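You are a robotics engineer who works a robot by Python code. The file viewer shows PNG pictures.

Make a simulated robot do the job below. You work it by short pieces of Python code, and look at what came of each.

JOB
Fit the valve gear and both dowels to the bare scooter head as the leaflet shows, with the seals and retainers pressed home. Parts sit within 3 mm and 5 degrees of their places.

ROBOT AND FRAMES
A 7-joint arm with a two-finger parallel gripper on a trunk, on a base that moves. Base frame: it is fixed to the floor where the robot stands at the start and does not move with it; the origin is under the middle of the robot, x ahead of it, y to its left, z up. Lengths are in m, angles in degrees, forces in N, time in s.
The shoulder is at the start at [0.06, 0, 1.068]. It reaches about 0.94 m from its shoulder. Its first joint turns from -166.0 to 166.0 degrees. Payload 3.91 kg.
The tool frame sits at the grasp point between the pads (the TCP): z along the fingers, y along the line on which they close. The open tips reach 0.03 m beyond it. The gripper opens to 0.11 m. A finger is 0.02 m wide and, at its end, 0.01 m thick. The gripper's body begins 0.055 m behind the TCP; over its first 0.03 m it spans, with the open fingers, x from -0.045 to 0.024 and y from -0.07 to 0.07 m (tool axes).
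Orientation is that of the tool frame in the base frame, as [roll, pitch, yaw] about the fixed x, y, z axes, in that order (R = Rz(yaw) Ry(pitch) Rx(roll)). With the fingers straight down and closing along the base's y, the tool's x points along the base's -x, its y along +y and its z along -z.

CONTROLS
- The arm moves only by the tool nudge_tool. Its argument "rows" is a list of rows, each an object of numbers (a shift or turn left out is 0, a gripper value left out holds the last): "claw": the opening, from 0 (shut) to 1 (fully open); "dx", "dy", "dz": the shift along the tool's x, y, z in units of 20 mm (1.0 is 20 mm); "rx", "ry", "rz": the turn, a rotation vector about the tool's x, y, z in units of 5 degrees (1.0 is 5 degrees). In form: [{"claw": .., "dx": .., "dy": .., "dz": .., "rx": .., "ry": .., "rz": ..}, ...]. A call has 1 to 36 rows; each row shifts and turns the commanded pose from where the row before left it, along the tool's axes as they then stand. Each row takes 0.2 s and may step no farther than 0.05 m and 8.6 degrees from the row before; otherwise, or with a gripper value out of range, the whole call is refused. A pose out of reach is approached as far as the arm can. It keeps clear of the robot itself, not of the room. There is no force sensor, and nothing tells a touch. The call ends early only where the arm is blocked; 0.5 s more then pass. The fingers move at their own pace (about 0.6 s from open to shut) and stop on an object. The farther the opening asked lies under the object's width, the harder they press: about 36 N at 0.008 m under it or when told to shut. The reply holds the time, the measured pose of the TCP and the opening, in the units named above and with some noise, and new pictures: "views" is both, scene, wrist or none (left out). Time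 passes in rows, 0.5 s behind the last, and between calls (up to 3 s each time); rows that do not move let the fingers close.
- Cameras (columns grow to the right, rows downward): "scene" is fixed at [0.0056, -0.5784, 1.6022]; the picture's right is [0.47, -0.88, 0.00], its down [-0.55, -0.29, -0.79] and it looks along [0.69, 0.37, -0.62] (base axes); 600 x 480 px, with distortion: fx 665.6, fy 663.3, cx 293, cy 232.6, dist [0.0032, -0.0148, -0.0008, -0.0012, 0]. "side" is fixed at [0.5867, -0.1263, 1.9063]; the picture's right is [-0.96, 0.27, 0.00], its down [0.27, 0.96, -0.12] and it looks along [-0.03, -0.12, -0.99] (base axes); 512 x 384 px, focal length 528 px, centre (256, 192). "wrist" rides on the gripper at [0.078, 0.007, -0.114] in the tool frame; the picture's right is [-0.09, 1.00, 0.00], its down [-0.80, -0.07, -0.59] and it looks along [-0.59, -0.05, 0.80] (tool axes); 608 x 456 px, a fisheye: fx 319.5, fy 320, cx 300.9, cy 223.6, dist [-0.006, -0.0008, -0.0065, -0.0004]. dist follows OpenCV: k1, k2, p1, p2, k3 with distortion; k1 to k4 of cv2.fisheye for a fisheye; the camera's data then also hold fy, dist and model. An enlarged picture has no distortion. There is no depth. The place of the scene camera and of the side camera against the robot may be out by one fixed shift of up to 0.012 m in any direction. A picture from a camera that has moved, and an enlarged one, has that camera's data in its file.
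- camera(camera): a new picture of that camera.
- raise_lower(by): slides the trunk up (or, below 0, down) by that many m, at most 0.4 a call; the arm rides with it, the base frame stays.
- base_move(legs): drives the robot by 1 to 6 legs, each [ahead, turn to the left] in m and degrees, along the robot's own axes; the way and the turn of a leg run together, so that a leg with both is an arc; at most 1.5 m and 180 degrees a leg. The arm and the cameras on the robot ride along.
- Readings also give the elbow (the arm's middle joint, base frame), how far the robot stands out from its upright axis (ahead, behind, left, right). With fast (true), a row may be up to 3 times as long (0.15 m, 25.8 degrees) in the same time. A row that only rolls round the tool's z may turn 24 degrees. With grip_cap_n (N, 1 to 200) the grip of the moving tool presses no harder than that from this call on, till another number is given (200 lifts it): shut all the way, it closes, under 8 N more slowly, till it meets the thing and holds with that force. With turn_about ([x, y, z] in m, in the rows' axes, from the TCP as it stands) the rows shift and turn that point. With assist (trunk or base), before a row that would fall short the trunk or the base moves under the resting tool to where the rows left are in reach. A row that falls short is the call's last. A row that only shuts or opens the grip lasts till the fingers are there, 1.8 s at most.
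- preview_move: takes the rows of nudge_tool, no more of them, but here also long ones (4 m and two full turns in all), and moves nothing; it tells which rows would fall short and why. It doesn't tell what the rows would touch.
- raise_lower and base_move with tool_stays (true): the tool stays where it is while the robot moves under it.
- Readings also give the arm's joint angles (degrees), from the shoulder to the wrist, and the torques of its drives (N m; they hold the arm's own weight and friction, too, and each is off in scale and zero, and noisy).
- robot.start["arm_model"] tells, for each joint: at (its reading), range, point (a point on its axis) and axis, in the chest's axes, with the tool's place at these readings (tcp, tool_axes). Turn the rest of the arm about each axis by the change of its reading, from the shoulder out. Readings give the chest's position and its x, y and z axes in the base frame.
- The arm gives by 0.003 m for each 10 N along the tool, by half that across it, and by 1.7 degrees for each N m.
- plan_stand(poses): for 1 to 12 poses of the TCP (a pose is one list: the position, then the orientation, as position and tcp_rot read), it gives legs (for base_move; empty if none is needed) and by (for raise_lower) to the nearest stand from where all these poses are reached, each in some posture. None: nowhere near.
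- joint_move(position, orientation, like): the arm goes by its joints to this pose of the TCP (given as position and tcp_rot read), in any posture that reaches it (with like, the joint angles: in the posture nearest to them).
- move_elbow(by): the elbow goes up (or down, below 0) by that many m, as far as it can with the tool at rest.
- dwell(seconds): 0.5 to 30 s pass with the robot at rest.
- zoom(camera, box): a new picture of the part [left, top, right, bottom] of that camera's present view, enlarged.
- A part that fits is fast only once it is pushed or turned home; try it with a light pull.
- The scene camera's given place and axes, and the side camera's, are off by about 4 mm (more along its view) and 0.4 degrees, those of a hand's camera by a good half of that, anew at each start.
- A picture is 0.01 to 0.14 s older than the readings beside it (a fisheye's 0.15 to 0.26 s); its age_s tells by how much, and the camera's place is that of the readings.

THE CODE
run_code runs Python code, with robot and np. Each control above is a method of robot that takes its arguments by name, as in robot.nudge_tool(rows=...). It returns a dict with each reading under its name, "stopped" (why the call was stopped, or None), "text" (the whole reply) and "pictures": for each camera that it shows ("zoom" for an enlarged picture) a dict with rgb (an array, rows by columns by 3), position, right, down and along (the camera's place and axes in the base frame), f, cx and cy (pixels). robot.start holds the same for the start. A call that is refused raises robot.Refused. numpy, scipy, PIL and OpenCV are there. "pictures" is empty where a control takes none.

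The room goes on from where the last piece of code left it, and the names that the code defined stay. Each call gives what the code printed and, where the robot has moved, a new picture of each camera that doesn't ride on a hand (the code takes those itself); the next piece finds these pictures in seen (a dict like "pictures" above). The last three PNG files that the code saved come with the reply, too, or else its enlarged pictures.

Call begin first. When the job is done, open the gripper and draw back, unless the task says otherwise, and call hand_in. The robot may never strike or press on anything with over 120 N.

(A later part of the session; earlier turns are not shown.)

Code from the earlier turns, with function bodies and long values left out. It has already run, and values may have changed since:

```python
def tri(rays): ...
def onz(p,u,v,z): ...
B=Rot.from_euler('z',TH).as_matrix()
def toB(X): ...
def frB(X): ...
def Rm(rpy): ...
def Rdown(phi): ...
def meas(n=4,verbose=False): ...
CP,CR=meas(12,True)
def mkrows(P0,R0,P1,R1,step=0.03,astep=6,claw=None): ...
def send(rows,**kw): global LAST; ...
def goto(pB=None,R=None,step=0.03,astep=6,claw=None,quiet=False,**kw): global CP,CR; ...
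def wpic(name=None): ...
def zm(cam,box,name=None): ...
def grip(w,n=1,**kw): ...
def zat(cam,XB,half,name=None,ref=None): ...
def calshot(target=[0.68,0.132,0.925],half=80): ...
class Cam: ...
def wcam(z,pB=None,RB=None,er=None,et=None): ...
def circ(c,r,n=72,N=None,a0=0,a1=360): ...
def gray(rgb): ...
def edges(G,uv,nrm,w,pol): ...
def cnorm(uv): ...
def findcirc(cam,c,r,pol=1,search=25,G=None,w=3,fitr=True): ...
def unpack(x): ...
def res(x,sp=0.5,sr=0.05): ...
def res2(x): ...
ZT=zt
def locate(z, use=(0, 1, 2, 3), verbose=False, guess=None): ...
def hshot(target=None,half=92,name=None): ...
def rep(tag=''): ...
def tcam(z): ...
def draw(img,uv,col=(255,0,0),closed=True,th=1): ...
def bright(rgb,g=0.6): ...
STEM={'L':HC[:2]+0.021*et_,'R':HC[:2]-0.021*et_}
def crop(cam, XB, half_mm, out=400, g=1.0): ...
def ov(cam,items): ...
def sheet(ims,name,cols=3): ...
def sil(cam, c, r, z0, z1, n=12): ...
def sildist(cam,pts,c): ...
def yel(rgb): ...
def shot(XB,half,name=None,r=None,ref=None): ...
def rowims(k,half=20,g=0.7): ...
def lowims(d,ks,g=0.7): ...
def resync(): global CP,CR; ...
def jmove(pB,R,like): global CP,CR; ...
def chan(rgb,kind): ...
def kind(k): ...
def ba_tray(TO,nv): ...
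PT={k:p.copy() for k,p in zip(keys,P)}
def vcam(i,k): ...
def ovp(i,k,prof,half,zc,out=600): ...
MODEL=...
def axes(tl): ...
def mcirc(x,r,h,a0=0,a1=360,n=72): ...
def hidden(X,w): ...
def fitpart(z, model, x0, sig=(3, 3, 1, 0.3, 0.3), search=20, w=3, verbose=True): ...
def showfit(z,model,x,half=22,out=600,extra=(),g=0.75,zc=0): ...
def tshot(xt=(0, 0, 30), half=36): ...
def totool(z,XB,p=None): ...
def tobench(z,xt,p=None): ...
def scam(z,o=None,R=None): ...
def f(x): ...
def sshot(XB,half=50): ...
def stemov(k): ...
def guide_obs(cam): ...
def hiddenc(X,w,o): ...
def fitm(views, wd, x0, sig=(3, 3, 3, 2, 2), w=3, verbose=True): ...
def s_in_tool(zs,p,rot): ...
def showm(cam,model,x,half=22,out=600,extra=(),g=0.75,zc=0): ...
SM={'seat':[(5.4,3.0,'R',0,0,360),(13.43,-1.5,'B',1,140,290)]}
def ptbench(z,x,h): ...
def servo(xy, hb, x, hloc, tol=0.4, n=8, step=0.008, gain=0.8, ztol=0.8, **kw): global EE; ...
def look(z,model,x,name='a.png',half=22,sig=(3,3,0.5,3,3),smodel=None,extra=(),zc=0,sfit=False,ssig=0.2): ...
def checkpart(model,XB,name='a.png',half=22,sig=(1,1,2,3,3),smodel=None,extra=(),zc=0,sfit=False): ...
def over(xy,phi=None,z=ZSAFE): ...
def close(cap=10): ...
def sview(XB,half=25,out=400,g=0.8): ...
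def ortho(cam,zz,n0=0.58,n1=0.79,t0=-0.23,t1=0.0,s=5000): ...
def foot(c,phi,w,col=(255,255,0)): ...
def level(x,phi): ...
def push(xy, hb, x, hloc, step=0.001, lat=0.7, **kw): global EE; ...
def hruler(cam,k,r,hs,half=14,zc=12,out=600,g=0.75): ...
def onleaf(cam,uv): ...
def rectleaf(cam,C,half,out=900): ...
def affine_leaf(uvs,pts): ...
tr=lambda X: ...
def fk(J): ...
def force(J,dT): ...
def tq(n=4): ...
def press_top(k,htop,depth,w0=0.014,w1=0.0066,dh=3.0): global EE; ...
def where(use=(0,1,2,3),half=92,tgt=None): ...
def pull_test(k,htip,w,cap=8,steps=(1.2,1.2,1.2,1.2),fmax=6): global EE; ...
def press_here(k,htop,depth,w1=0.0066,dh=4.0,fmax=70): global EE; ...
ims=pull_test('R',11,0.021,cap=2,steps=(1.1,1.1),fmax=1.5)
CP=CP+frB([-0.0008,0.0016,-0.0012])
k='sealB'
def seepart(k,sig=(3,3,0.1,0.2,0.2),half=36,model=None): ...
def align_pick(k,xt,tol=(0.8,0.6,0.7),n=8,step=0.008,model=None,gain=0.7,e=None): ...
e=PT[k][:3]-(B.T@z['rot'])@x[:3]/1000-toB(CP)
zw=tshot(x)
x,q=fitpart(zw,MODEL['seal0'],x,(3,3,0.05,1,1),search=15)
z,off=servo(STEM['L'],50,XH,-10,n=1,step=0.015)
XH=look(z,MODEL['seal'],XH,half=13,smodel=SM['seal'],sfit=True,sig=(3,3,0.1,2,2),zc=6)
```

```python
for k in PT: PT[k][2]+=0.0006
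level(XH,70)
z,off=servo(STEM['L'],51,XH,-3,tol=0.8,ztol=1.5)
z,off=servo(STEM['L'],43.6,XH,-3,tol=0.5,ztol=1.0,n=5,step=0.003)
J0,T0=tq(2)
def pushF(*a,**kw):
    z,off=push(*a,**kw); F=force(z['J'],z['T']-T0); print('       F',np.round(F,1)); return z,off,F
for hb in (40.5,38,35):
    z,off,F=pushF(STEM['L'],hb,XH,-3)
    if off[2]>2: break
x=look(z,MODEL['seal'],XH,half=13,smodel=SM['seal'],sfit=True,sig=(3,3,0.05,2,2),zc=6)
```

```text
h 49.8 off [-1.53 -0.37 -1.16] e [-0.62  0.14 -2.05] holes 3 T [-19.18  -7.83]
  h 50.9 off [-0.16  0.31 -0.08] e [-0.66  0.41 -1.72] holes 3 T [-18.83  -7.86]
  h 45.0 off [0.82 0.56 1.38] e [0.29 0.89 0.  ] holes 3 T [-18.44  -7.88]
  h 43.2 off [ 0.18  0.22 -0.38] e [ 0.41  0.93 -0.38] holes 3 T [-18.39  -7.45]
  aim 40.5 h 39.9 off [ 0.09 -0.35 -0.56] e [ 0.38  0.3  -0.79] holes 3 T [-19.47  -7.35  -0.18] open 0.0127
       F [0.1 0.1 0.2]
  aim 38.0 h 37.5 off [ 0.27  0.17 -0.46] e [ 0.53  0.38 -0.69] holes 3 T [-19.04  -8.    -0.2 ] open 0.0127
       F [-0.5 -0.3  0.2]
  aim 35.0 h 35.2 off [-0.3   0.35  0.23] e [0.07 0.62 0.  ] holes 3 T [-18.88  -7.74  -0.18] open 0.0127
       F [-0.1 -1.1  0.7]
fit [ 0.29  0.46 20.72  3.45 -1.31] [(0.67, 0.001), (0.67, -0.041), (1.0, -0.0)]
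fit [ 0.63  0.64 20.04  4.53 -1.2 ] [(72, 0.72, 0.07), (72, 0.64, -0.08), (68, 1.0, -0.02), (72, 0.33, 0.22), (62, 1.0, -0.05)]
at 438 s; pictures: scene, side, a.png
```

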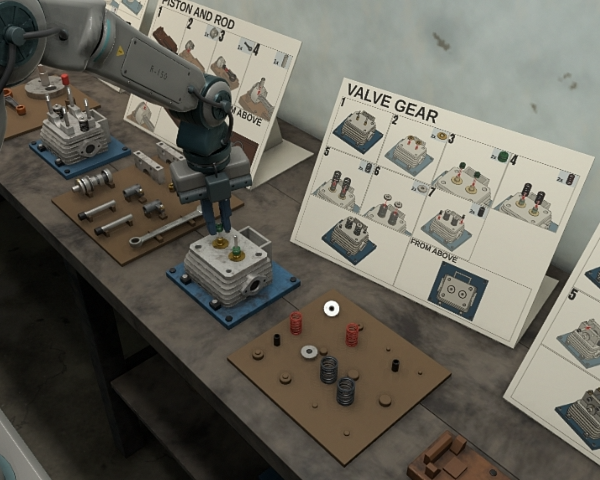

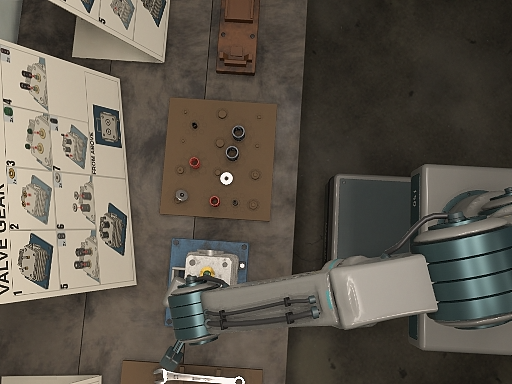

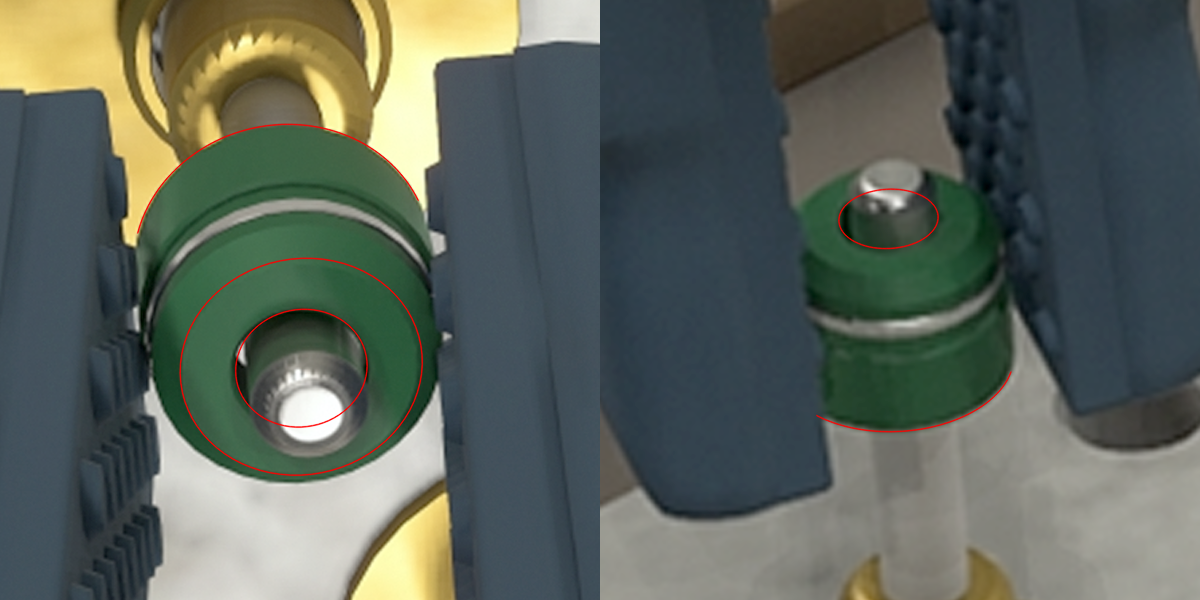

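```python
for hb in (30,25,20.5,17.5,15.3):
    z,off,F=pushF(STEM['L'],hb,XH,-3,step=0.0015,lat=0.9)
    if off[2]>2.5: break
grip(0.021)
goto(toB(CP)+[0,0,0.011],step=0.004,quiet=True)
level(np.array([0,0,25.,0,0]),70)
zs=sshot(np.r_[STEM['L'],ZT+0.012]); im0=hruler(scam(zs),'L',[6.7,6.6,5.1],[1.5,8,18],out=400)
press_here('L',17.5,14,dh=3.5)
ims=pull_test('L',11,0.021,cap=2,steps=(1.1,1.1),fmax=1.5)
grip(0.021); zs=sshot(np.r_[STEM['L'],ZT+0.012]); ims.append(hruler(scam(zs),'L',[6.7,6.6,5.1],[1.5,8,18],out=400))
sheet([im0]+ims,'a.png',3)
```

```text
aim 30.0 h 29.2 off [-0.2   0.26 -0.8 ] e [-0.13  0.81 -1.03] holes 3 T [-18.76  -7.61  -0.14] open 0.0127
       F [-0.2 -0.2  0.8]
  aim 25.0 h 25.0 off [ 0.1  -0.4   0.01] e [-0.02  0.33 -0.22] holes 3 T [-19.19  -7.37  -0.13] open 0.0127
       F [0.1 0.2 0.4]
  aim 20.5 h 21.8 off [0.03 0.22 1.34] e [0.01 0.51 1.11] holes 3 T [-18.92  -7.51  -0.12] open 0.0127
       F [ 0.  -0.2  0.7]
  aim 17.5 h 17.3 off [-0.52  0.06 -0.25] e [-0.52  0.53 -0.48] holes 3 T [-19.15  -6.89   0.19] open 0.0127
       F [ 1.9 -1.2  0.2]
  aim 15.3 h 14.5 off [ 0.02 -0.27 -0.77] e [-0.45  0.21 -1.  ] holes 3 T [-20.44  -9.38  -1.  ] open 0.0126
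       F [-3.6 -0.1 -1. ]
  h 21.6 off [ 0.52 -0.06  0.58] e [0.16 0.11 0.28] holes 3 T [-19.47  -7.67]
  h 20.2 off [-0.01 -0.44 -0.77] e [ 0.12 -0.35 -0.54] holes 3 T [-19.61  -7.34]
  over 3.5 tip [ 0.41  0.2  17.56] holes 3 F [-2.2 -1.9  8.8] 0.0087 None
  over 7.0 tip [ 0.46  0.22 17.59] holes 3 F [-3.  -2.1 17.2] 0.0087 None
  over 10.5 tip [ 0.39  0.25 17.55] holes 3 F [-1.8 -3.4 21.5] 0.0087 None
  over 14.0 tip [ 0.4   0.23 17.53] holes 3 F [-0.8 -1.7 30.1] 0.0087 None
  back [ 0.33  0.31 20.4 ]
  h 11.0 off [-0.34 -0.02 -0.02] e [-0.    0.23 -0.32] holes 3 T [-19.87  -7.46]
closed 0.0127 None
F [ 0.3 -0.3  0.3]
 tip h 11.75 cmd + 1.1 F [-0.2 -0.4 -1.5] 0.0128
at 478 s; pictures: scene, side, a.png
```

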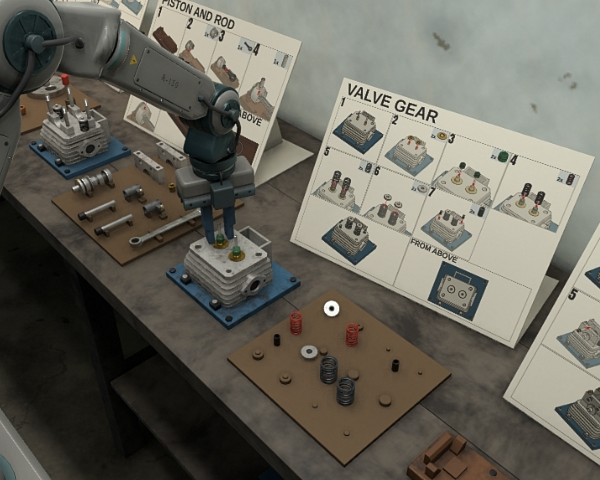

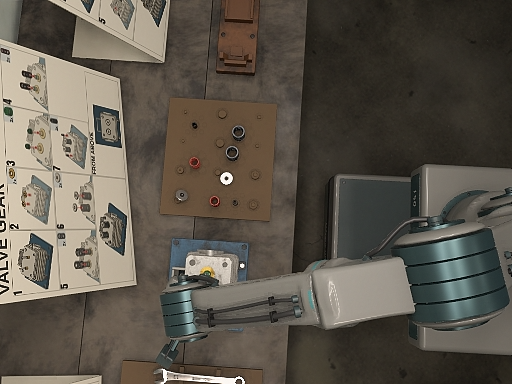

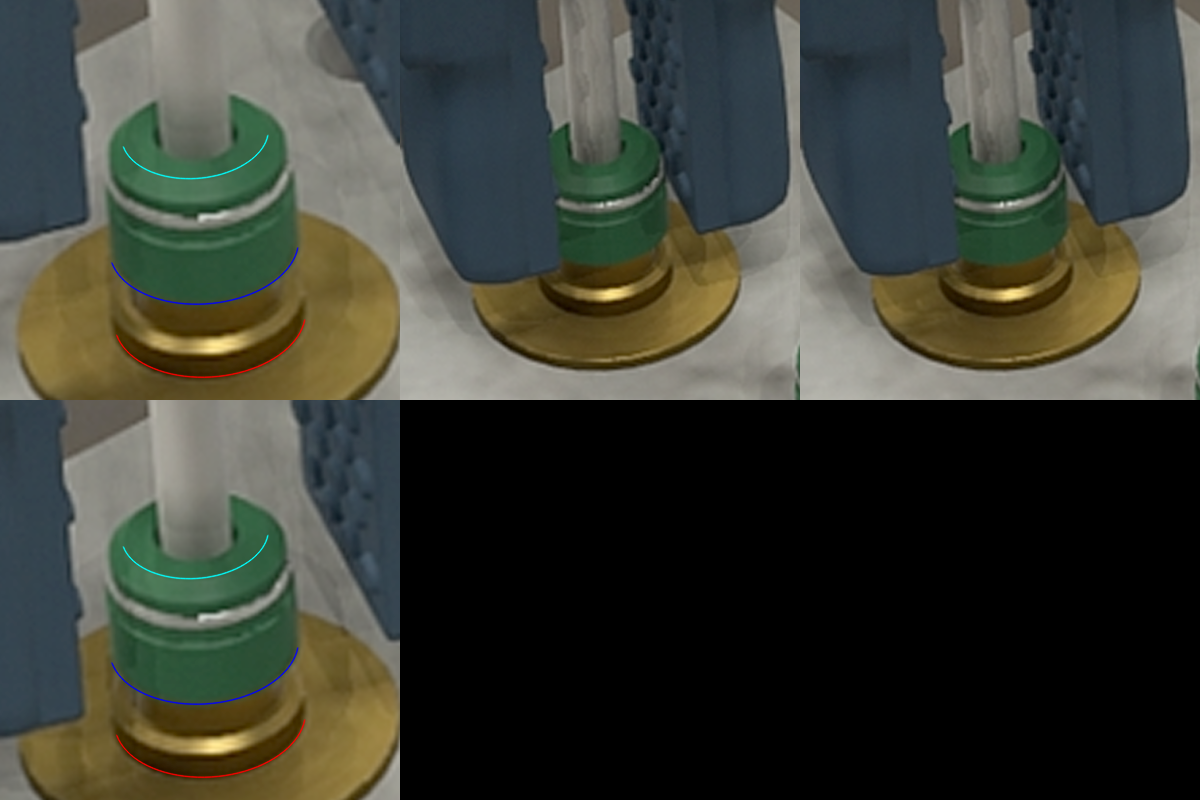

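```python
goto(toB(CP)+[0,0,0.04],step=0.01,quiet=True)
def fetch(k,phi,w,ztool,model=None,hover=0.040,half=18):
    model=model or MODEL[kind(k)]
    over(PT[k][:2],phi); grip(w); goto(np.r_[PT[k][:2],PT[k][2]+hover],quiet=True)
    z,x=seepart(k,model=model); e=PT[k][:3]-(B.T@z['rot'])@x[:3]/1000-toB(CP)
    z,x=align_pick(k,[0,0,ztool],model=model,e=e)
    return z,x
z,x=fetch('redA',90,0.025,15)
sheet([showfit(z,MODEL['red'],x,22,extra=[(8.84,-32)],zc=8).rgb],'a.png',1)
```

```text
fit [-1.53  0.95 37.46  0.03 -1.37] [(0.94, -0.058), (0.54, 0.148)]
 expected [-0.36  0.57 37.48  0.    0.  ]
0 part in tool [ 0.41 -0.76 15.94  0.06 -2.77] [(0.96, -0.022), (0.82, 0.071)] e [ 0.03  0.58 -0.84] read [-0.4 -1.  -1.2]
1 part in tool [-0.01 -0.16 14.11  0.07 -1.57] [(0.86, -0.023), (0.85, 0.085)] e [ 0.16  0.39 -1.47] read [ 0.8 -1.1 -2.1]
2 part in tool [-0.77 -0.93 13.55  0.04 -1.27] [(0.81, -0.02), (0.86, 0.08)] e [ 1.02  1.01 -2.48] read [ 1.  -0.1 -3.5]
3 part in tool [-1.16  0.4  15.36  0.06 -2.07] [(0.9, 0.001), (0.88, 0.061)] e [ 0.29  1.84 -1.37] read [ 1.   0.9 -1.9]
4 part in tool [-1.11  0.39 15.13  0.08 -2.  ] [(0.9, -0.003), (0.92, 0.064)] e [-0.21  2.38 -0.83] read [ 0.5  1.5 -1.2]
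5 part in tool [-0.03 -0.38 14.33  0.06 -1.28] [(0.83, -0.026), (0.79, 0.078)] e [ 0.21  1.67 -1.25] read [-1.1  0.8 -1.8]
at 490 s; pictures: scene, side, a.png
```

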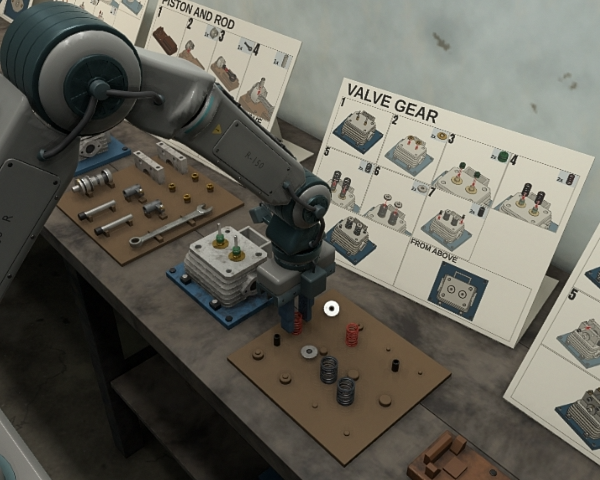

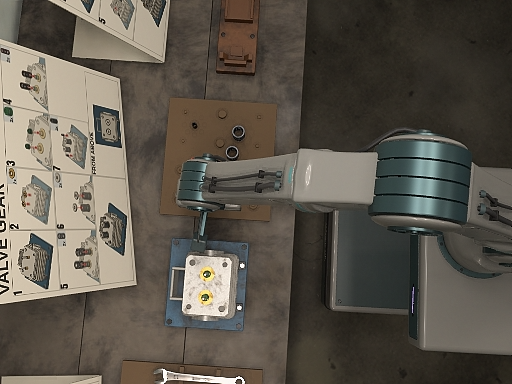

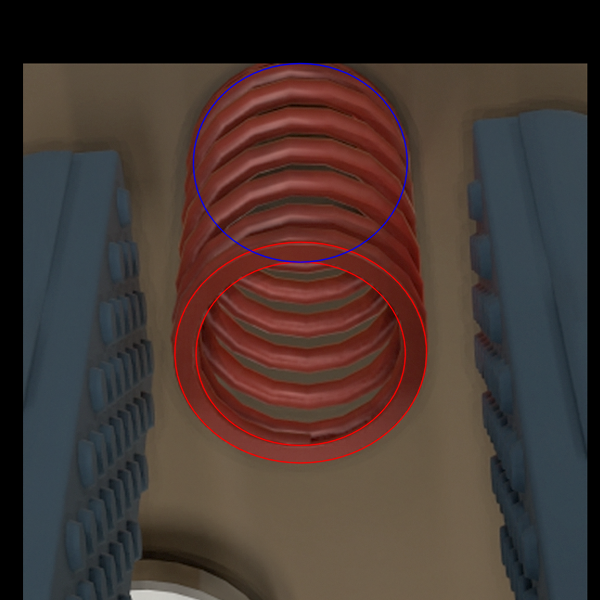

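```python
close(12)
goto(toB(CP)+[0,0,0.014],step=0.004,quiet=True)
XH=np.array([0,0,14.3,0,0.])
ZSAFE=1.03
over(STEM['R'],70,z=1.03); EE=np.array([0,0.001,-0.001])
z,off=servo(STEM['R'],50,XH,-32,n=1,step=0.015)
def look(z,model,x,name='a.png',half=22,sig=(3,3,0.5,3,3),smodel=None,extra=(),zc=0,sfit=False,ssig=0.2,zh=36,w=4,search=10):
    zw=tshot(np.array(x[:3])+[0,0,zc],zh); x1,q=fitpart(zw,model,x,sig,search=search)
    zs=sshot(tobench(z,np.array(x[:3])+[0,0,zc])); cs=s_in_tool(zs,z['p'],z['rot'])
    if sfit: x1=fitm([(tcam(zw),model,0.15),(cs,smodel,ssig)],zw['open'],x1,w=w)
    sheet([showm(tcam(zw),model,x1,half,extra=extra,zc=zc).rgb,showm(cs,smodel or model,x1,half*1.3,extra=extra,zc=zc).rgb],name,2)
    look.zw=zw; look.zs=zs; look.cs=cs
    return x1
_chan=chan
def chan(rgb,kind):
    a=rgb.astype(float)
    if kind=='red': return 200*(a[...,0]-a[...,1])/(a[...,0]+a[...,1]+10)
    return _chan(rgb,kind)
MODEL['redh']=[(8.84,0,'B',1,110,250),(8.84,-32,'B',1,-60,60),(7.35,0,'R',0,0,360)]
SM['red']=[(8.84,0,'red',-1,-70,70),(8.84,-32,'red',-1,110,250)]
x=look(z,MODEL['redh'],XH,half=20,smodel=SM['red'],sfit=True,sig=(3,3,0.1,2,2),zc=15,zh=40,extra=[(8.84,0)])
```

```text
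closed 0.0176 None
  h 51.1 off [0.59 0.52 1.13] e [0.59 1.32 0.33] holes 3 T [-18.31  -7.93]
fit [ 0.02  0.07 14.31  0.12  0.6 ] [(0.97, -0.017), (0.93, 0.005), (0.93, 0.056)]
fit [ 0.62  0.07 13.48  0.16  0.09] [(72, 1.0, -0.02), (72, 0.99, -0.01), (72, 0.75, 0.06), (46, 0.7, 0.03), (72, 0.76, -0.04)]
at 497 s; pictures: scene, side, a.png
```

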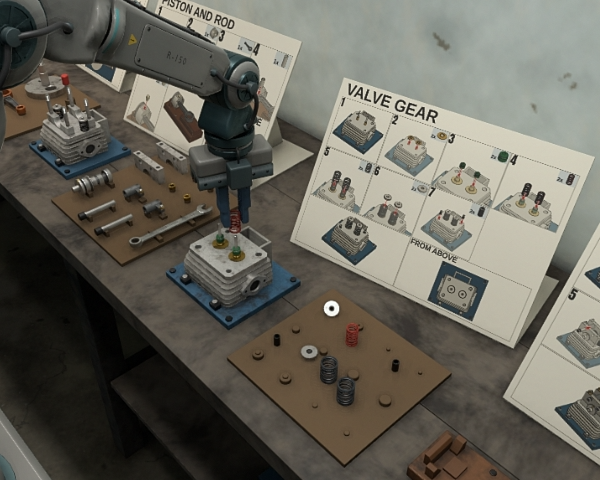

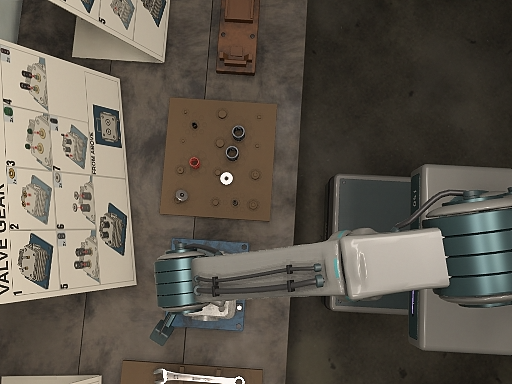

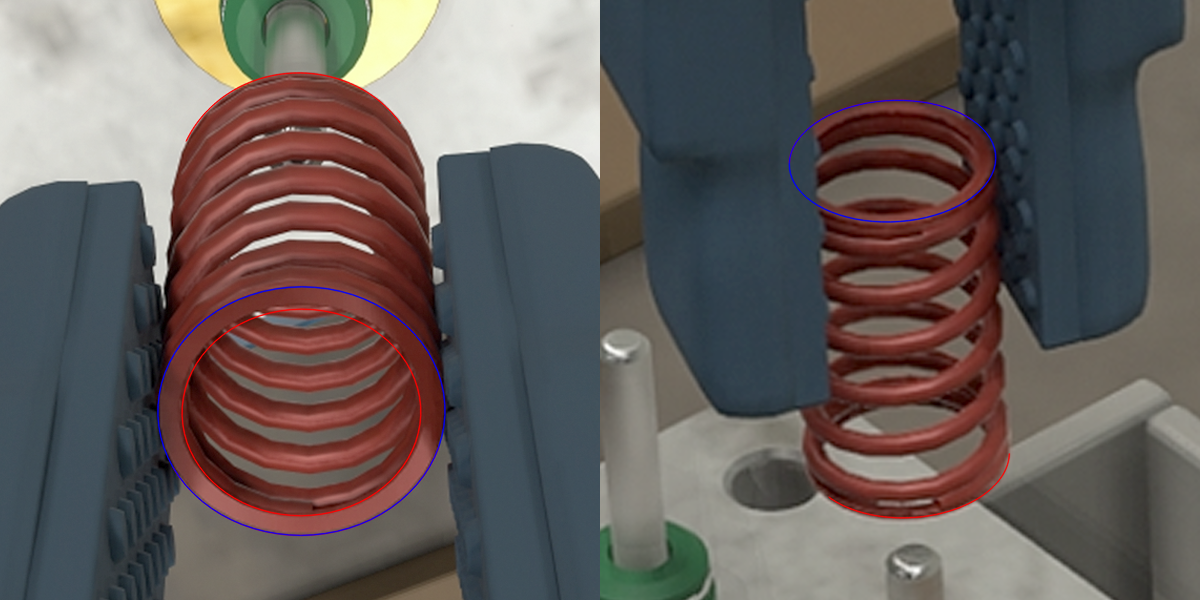

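```python
for k in PT: PT[k][2]+=0.0006
XH=x.copy()
def insert(xy,x,hloc,h_pre,hs,tol=0.45,step=0.0015,fstop=4,**kw):
    global J0,T0
    z,off=servo(xy,h_pre,x,hloc,tol=tol,ztol=1.0,n=7,step=0.006,**kw)
    J0,T0=tq(2)
    for hb in hs:
        z,off,F=pushF(xy,hb,x,hloc,step=step,lat=0.8,**kw)
        if F[2]>fstop and off[2]>1.0: print('blocked at',hb+off[2]); break
    return z,off,F
z,off=servo(STEM['R'],44,XH,-32,tol=1.5,ztol=2)
z,off,F=insert(STEM['R'],XH,-32,20,(16,12,7,3.5,1.3))
x=look(z,MODEL['redh'],XH,half=20,smodel=SM['red'],sfit=True,sig=(3,3,0.1,2,2),zc=15,zh=40,extra=[(8.84,0)],search=0)
```

```text
h 44.0 off [-0.47 -0.18  0.02] e [-0.    0.87  0.28] holes 3 T [-18.8   -7.83]
  h 19.2 off [-0.1   0.15 -0.8 ] e [-0.11  0.85 -0.57] holes 3 T [-19.2   -7.62]
  aim 16.0 h 15.5 off [ 0.06 -0.78 -0.53] e [-0.02 -0.11 -0.88] holes 3 T [-19.67  -7.56   0.  ] open 0.018
       F [ 0.3 -0.  -0.7]
  aim 12.0 h 11.6 off [ 0.32 -0.56 -0.4 ] e [ 0.3  -0.64 -0.74] holes 3 T [-19.58  -7.52   0.01] open 0.018
       F [ 0.3  0.1 -0.5]
  aim 7.0 h 7.4 off [0.49 0.02 0.43] e [ 0.73 -0.5   0.09] holes 3 T [-19.68  -7.42  -0.01] open 0.018
       F [ 0.3  0.2 -0.5]
  aim 3.5 h 3.8 off [-0.42 -0.46  0.31] e [ 0.17 -0.86 -0.04] holes 3 T [-19.4   -7.38  -0.03] open 0.018
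       F [ 0.2  0.2 -0. ]
  aim 1.3 h 1.6 off [-0.21  0.83  0.28] e [-0.08  0.14 -0.06] holes 3 T [-18.94  -6.86   0.03] open 0.018
       F [ 0.6 -0.1  1. ]
fit [ 1.49  0.14 12.39  0.64  0.18] [(1.0, 0.01), (0.83, 0.009), (0.9, -0.003)]
fit [ 0.52  0.08 13.72  0.56  1.1 ] [(72, 1.0, 0.02), (72, 0.72, 0.02), (72, 0.78, -0.0), (46, 0.67, 0.01), (72, 0.86, 0.04)]
at 508 s; pictures: scene, side, a.png
```

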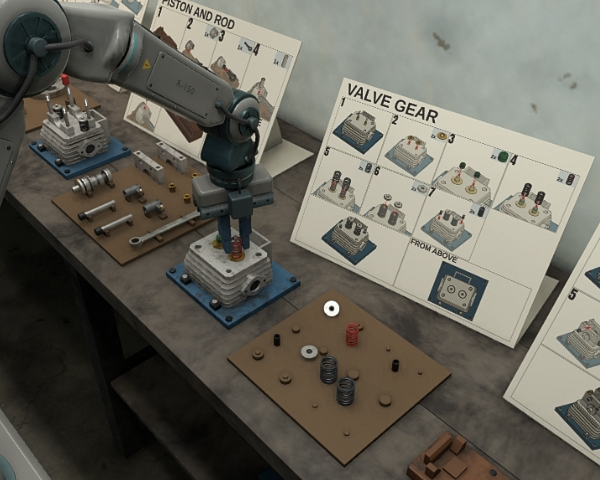

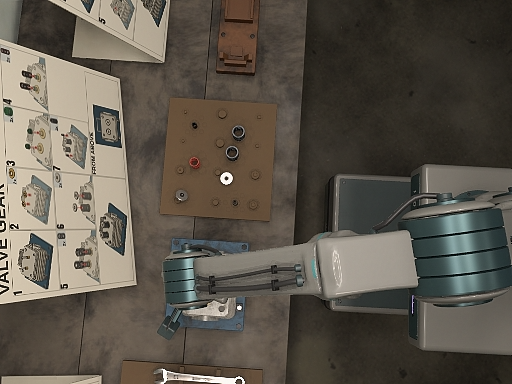

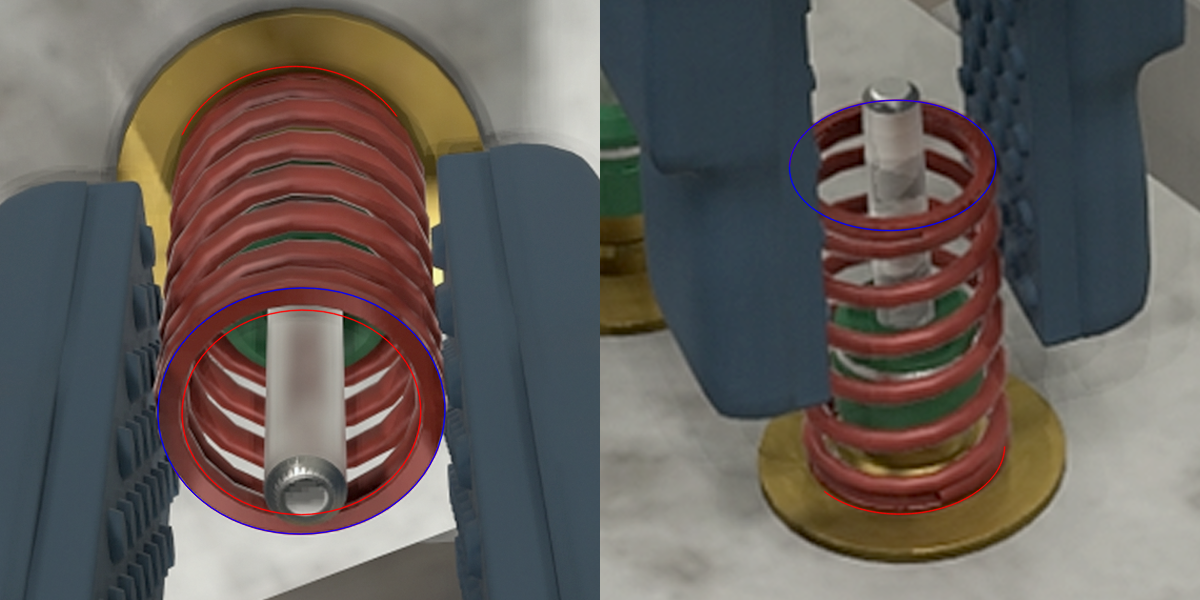

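```python
z,off=servo(STEM['R'],1.9,XH,-32,tol=0.4,ztol=0.6,n=6,step=0.002)
grip(0.026); goto(toB(CP)+[0,0,0.035],step=0.007,quiet=True)
z=where(); XB=np.r_[STEM['R'],ZT+0.0335]
x=look(z,MODEL['redh'],np.r_[totool(z,XB),0,0],half=20,smodel=SM['red'],sfit=True,sig=(3,3,0.05,2,2),zc=15,zh=40,extra=[(8.84,0)],search=0)
print('top',(ptbench(z,x,0)-XB)*1000,'bottom',(ptbench(z,x,-32)-XB)*1000)
z,x=fetch('redB',90,0.025,15)
sheet([showfit(z,MODEL['red'],x,22,extra=[(8.84,-32)],zc=8).rgb],'b.png',1)
```

```text
h 1.4 off [-0.16 -0.49 -0.48] e [-0.23 -0.38 -0.94] holes 3 T [-19.29  -7.51]
  h 1.5 off [-0.12 -0.5  -0.44] e [-0.3  -0.81 -1.2 ] holes 3 T [-19.66  -7.48]
  h 1.5 off [-0.13 -0.5  -0.45] e [-0.37 -1.14 -1.41] holes 3 T [-19.47  -7.44]
  h 1.4 off [-0.14 -0.5  -0.46] e [-0.44 -1.41 -1.58] holes 3 T [-19.49  -7.44]
  h 1.4 off [ 0.56  0.3  -0.49] e [ 0.21 -0.83 -1.76] holes 3 T [-19.56  -7.49]
  h 1.4 off [-0.13 -0.3  -0.49] e [ 0.04 -0.97 -1.9 ] holes 3 T [-19.21  -7.32]
fit [ 2.09  0.26 47.35  0.84  0.61] [(0.99, -0.033), (0.76, -0.027), (0.54, 0.146)]
fit [ 1.88  0.25 47.77  0.68  0.76] [(72, 1.0, -0.02), (72, 0.42, 0.02), (72, 0.4, 0.16), (72, 0.0, None), (72, 0.08, 0.54)]
top [0.5209 0.7404 2.6612] bottom [  0.3223   1.1476 -29.3356]
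fit [ 0.67 -0.36 39.83  0.04 -0.73] [(0.97, -0.044), (0.6, 0.148)]
 expected [ 0.93 -0.06 39.86  0.    0.  ]
0 part in tool [-0.48 -0.33 15.52  0.03 -0.64] [(0.97, -0.045), (0.93, 0.098)] e [0.66 0.01 0.4 ] read [ 0.2 -0.2  0.6]
at 523 s; pictures: scene, side, a.png, b.png
```

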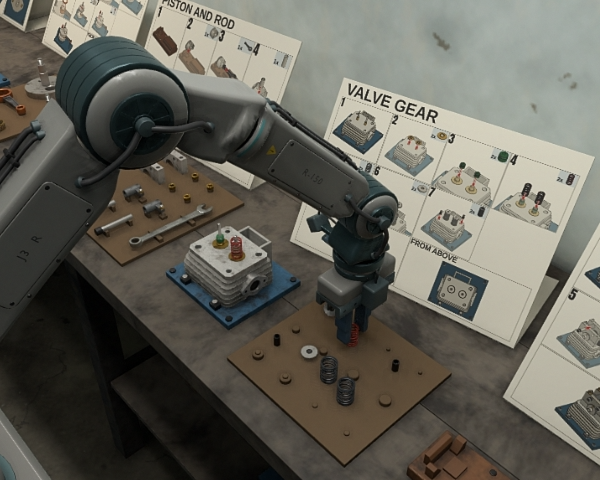

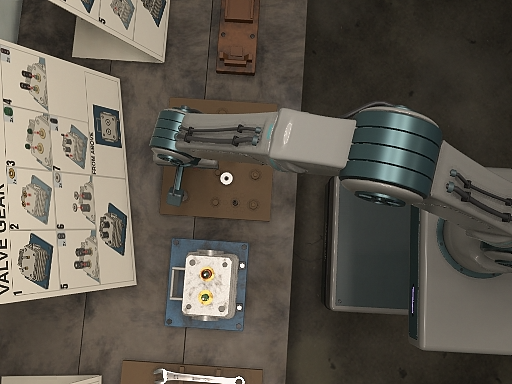

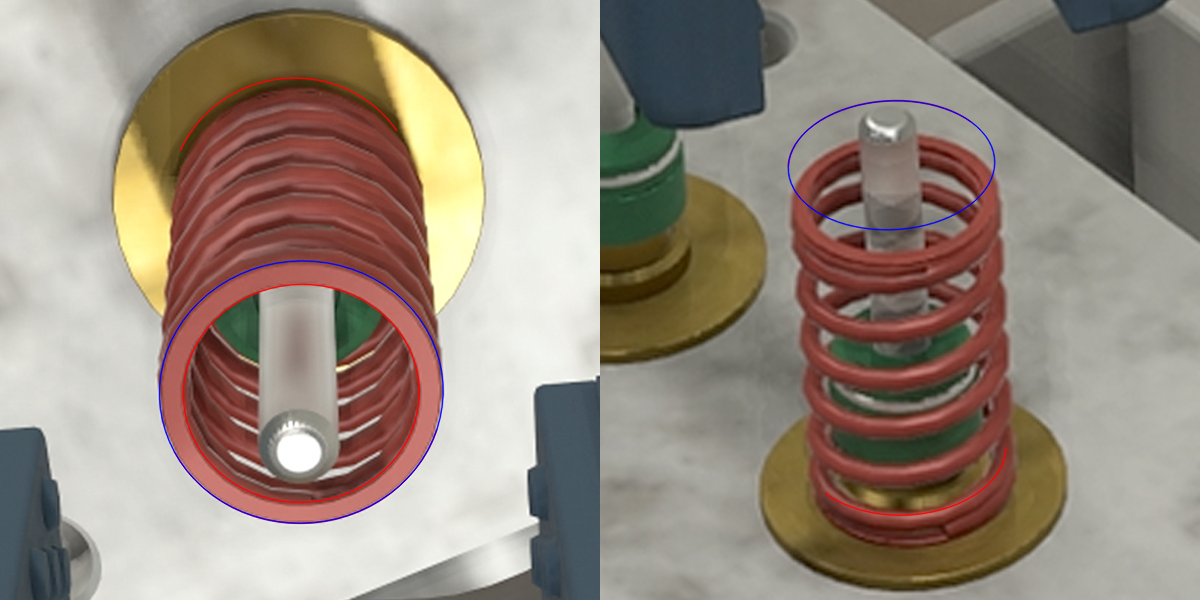

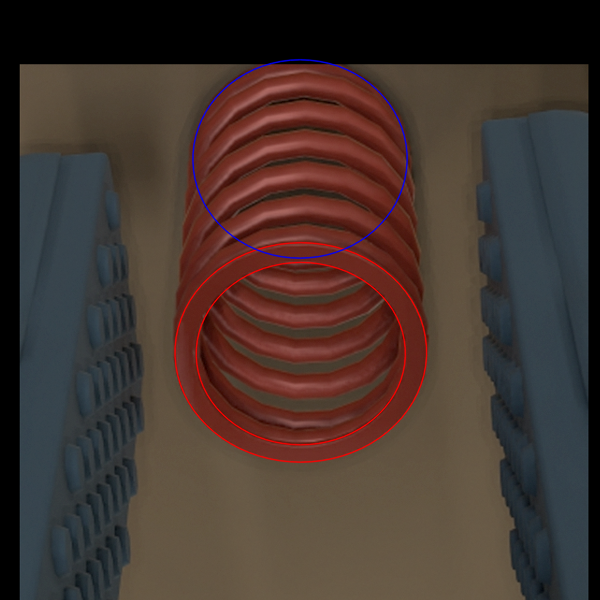

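```python
close(12)
goto(toB(CP)+[0,0,0.014],step=0.004,quiet=True)
XH=np.array([x[0],0,x[2],0,0.])
over(STEM['L'],70,z=1.03); EE=np.array([0,0.0,-0.0005])
z,off=servo(STEM['L'],50,XH,-32,n=1,step=0.015)
x=look(z,MODEL['redh'],XH,half=20,smodel=SM['red'],sfit=True,sig=(3,3,0.02,2,2),zc=15,zh=40,extra=[(8.84,0)],w=6)
```

```text
closed 0.0173 None
  h 50.8 off [-0.   -1.46  0.79] e [-0.   -1.46  0.39] holes 4 T [-19.47  -8.07]
fit [-0.55  0.06 15.52 -0.16  0.02] [(0.9, -0.033), (1.0, -0.002), (0.86, 0.134)]
fit [-0.29  0.04 15.13 -0.24 -0.15] [(72, 0.92, -0.05), (72, 1.0, -0.02), (72, 0.86, 0.14), (49, 0.53, -0.17), (72, 0.51, -0.2)]
at 530 s; pictures: scene, side, a.png
```

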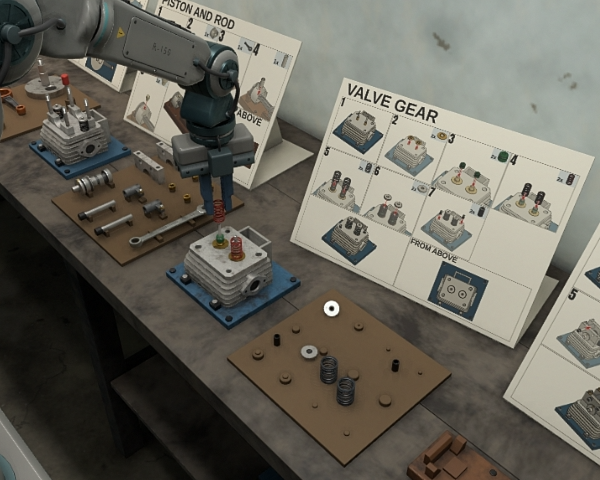

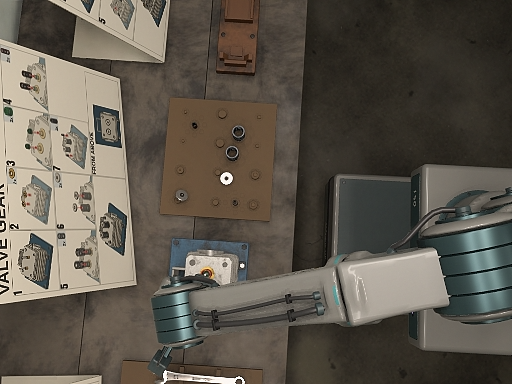

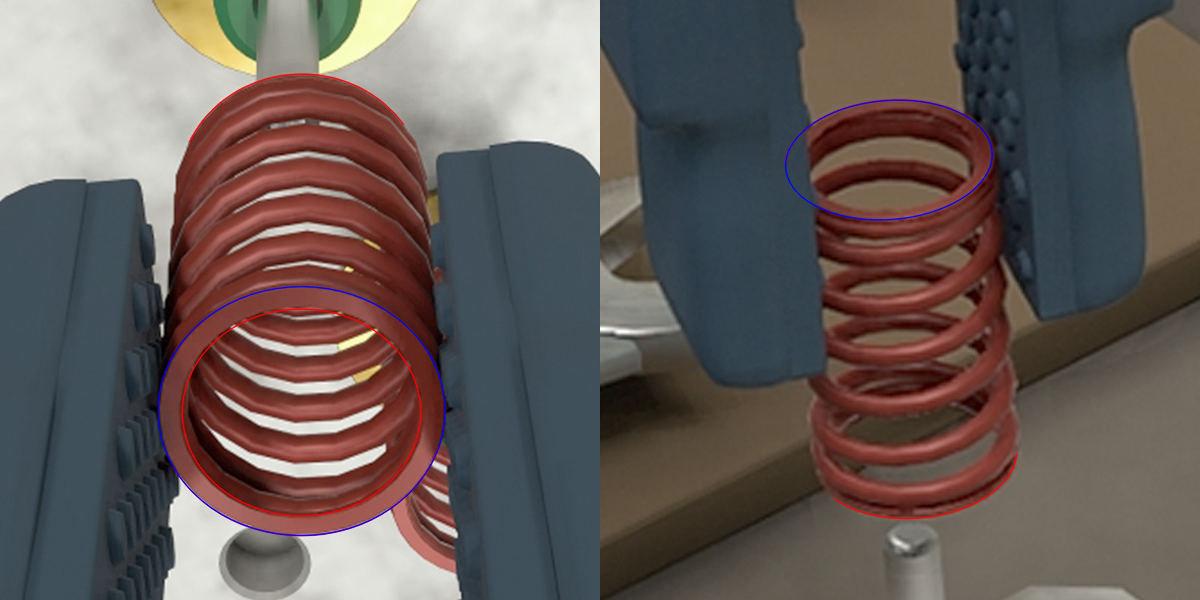

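```python
XH=x.copy()
z,off=servo(STEM['L'],44,XH,-32,tol=1.5,ztol=2)
z,off,F=insert(STEM['L'],XH,-32,20,(16,12,7,3.5,1.6))
def stackcheck(name='a.png',rs=((8.84,33.5),(8.84,1.5)),half=24,zc=18):
    z=where(); ims=[]
    for k in 'LR':
        XB=np.r_[STEM[k],ZT+zc/1000]; zw=tshot(totool(z,XB),40); zs=sshot(XB)
        for cam in (wcam(zw,z['p']),scam(zs)):
            c=crop(cam,XB,half,500,0.8); ims.append(ov(c,[(np.r_[STEM[k],ZT+h/1000],r/1000,(0,255,255)) for r,h in rs]))
    sheet(ims,name,2); return z
if 1.6+off[2]<2.8:
    if np.hypot(*off[:2])>0.5: z,off=servo(STEM['L'],1.9,XH,-32,tol=0.5,ztol=0.8,n=4,step=0.002)
    grip(0.026); goto(toB(CP)+[0,0,0.04],step=0.007,quiet=True); goto([0.688,0.128,1.025],Rdown(90),quiet=True); grip(0.06)
    z=stackcheck()
```

```text
h 44.2 off [ 1.25 -0.44  0.18] e [ 1.25 -1.61  0.49] holes 4 T [-19.51  -7.95]
  h 18.5 off [-0.88  0.69 -1.48] e [ 0.12 -0.6  -1.09] holes 3 T [-19.82  -7.58]
  h 19.4 off [-0.09  0.03 -0.61] e [ 0.   -0.44 -1.48] holes 3 T [-19.46  -7.74]
  aim 16.0 h 15.4 off [-0.27 -0.06 -0.6 ] e [-0.27 -0.41 -1.49] holes 3 T [-19.55  -7.57  -0.02] open 0.0173
       F [ 0.1 -0.   0.1]
  aim 12.0 h 11.6 off [ 0.24 -0.64 -0.43] e [ 0.03 -0.97 -1.32] holes 3 T [-19.8   -7.57  -0.05] open 0.0173
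       F [-0.   0.5 -0.1]
  aim 7.0 h 6.5 off [-0.33  0.44 -0.46] e [-0.31 -0.34 -1.35] holes 3 T [-19.53  -7.73  -0.04] open 0.0173
       F [-0.1  0.   0. ]
  aim 3.5 h 2.6 off [-0.24  0.14 -0.86] e [-0.48 -0.14 -1.74] holes 3 T [-19.89  -7.66   0.02] open 0.0173
       F [ 0.4 -0.1 -0.5]
  aim 1.6 h 1.7 off [-0.19  0.19  0.07] e [-0.58  0.08 -0.81] holes 3 T [-19.29  -7.06   0.  ] open 0.0173
       F [0.4 0.1 0.9]
at 548 s; pictures: scene, side, a.png
```

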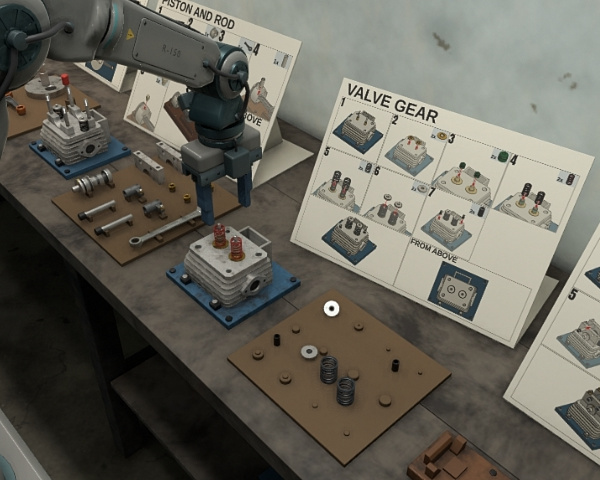

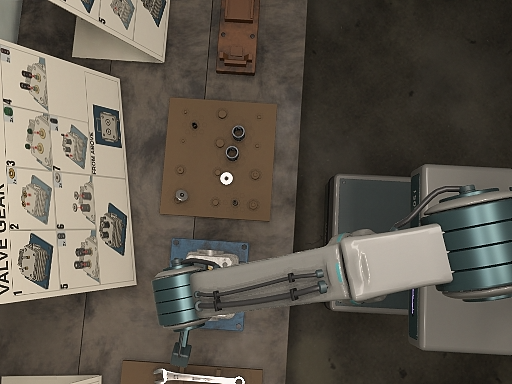

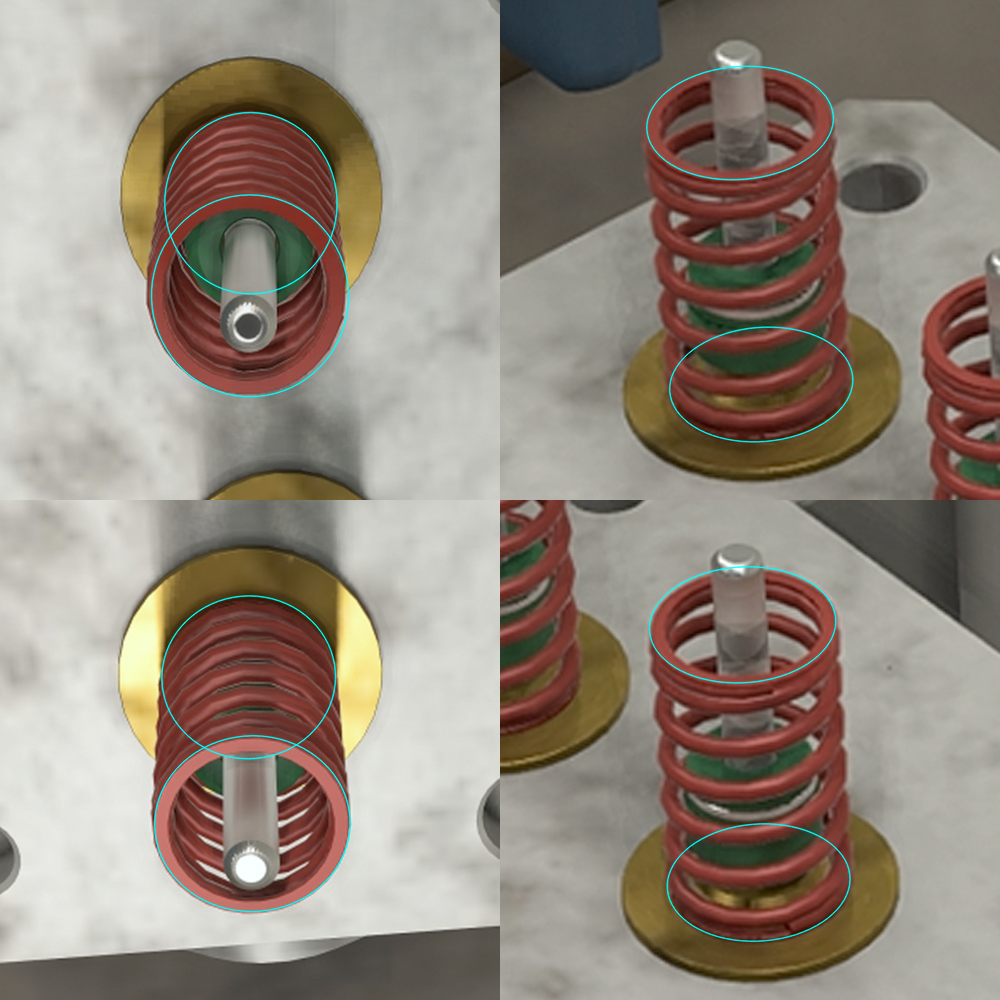

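```python
z,x=fetch('outA',90,0.032,15)
sheet([showfit(z,MODEL['out'],x,22,extra=[(12.07,-32)],zc=4).rgb],'b.png',1)
```

```text
fit [ 2.69  2.28 38.33  0.03 -0.97] [(0.86, -0.022), (0.81, 0.015)]
 expected [ 1.6   0.86 38.33  0.    0.  ]
0 part in tool [-1.54 -0.37 15.36  0.04 -0.48] [(0.76, 0.016), (0.88, -0.02)] e [-1.3  -0.39 -0.81] read [-1.9 -1.3 -1.2]
1 part in tool [ 0.89  0.17 15.04  0.01 -0.21] [(0.71, 0.036), (0.85, -0.033)] e [-1.13 -1.16 -0.53] read [-0.6 -1.6 -0.8]
2 part in tool [ 0.71  0.1  14.    0.03 -0.36] [(0.75, 0.023), (0.88, -0.029)] e [-0.94 -1.52 -1.37] read [-1.7 -1.4 -2. ]
3 part in tool [-0.33  0.81 15.45  0.1  -0.82] [(0.85, 0.003), (0.9, -0.018)] e [-1.52 -0.76 -0.51] read [-1.1 -1.5 -0.7]
4 part in tool [-0.05 -0.76 13.72  0.03 -0.15] [(0.72, 0.031), (0.9, -0.038)] e [-0.35 -0.51 -1.63] read [-1.2 -0.8 -2.3]
5 part in tool [ 0.83  0.09 14.94  0.04 -0.18] [(0.74, 0.039), (0.83, -0.038)] e [-0.39 -1.22 -1.21] read [ 0.2 -1.3 -1.7]
6 part in tool [ 0.86  0.05 14.85  0.01 -0.18] [(0.74, 0.036), (0.88, -0.042)] e [-0.38 -1.74 -1.  ] read [ 0.2 -1.8 -1.4]
7 part in tool [ 0.9   0.07 14.8  -0.02 -0.13] [(0.72, 0.033), (0.86, -0.044)] e [-0.38 -2.14 -0.9 ] read [ 0.2 -2.1 -1.3]
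at 562 s; pictures: scene, side, b.png
```

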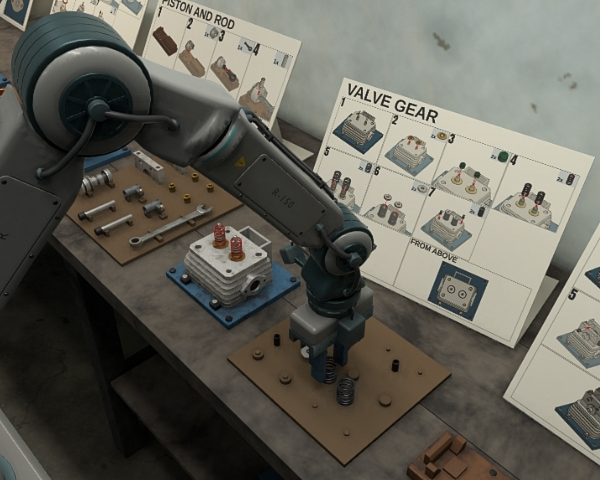

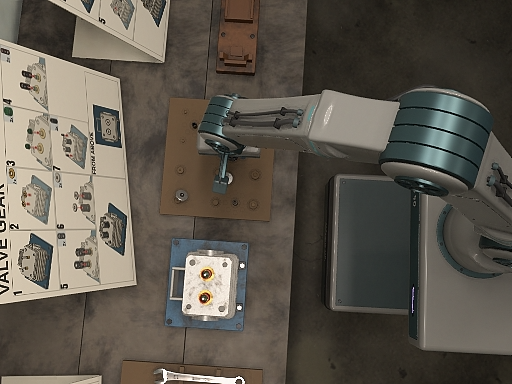

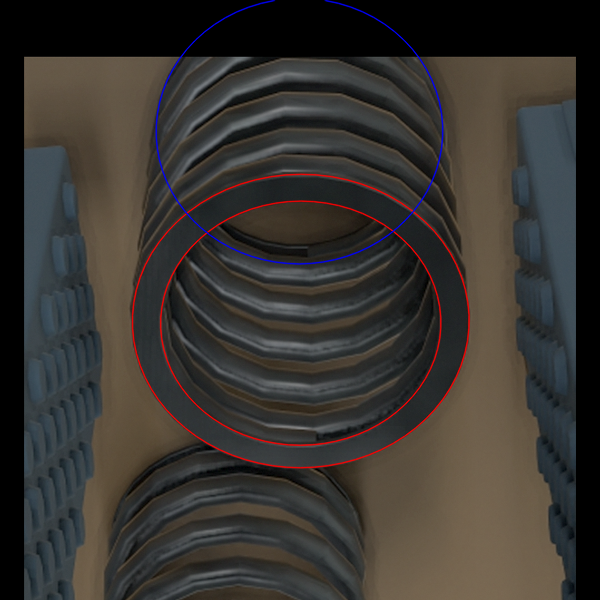

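```python
close(12)
goto(toB(CP)+[0,0,0.014],step=0.004,quiet=True)
XH=np.array([x[0],0,x[2],0,0.])
over(STEM['R'],75,z=1.03); EE=np.array([0,0.0,-0.0008])
z,off=servo(STEM['R'],50,XH,-32,n=1,step=0.015)
MODEL['outh']=[(12.07,0,'R',1,120,240),(12.07,-32,'R',1,-60,60),(10.05,0,'R',0,0,360)]
SM['out']=[(12.07,0,'R',1,-70,70),(12.07,-32,'R',1,120,240)]
x=look(z,MODEL['outh'],XH,half=23,smodel=SM['out'],sfit=True,sig=(3,3,0.02,2,2),zc=15,zh=46,extra=[(12.07,0)],w=6)
```

```text
closed 0.0244 None
  h 51.1 off [-2.03 -0.73  1.05] e [-2.03 -0.73  0.41] holes 3 T [-18.05  -8.2 ]
fit [ 0.6   0.1  14.79  0.23 -0.11] [(0.19, 0.161), (0.71, 0.038), (0.97, 0.053)]
fit [ 0.53  0.03 14.97  0.2  -0.09] [(72, 0.18, 0.12), (72, 0.64, 0.02), (72, 0.71, 0.08), (44, 0.5, 0.02), (72, 0.81, -0.01)]
at 569 s; pictures: scene, side, a.png
```

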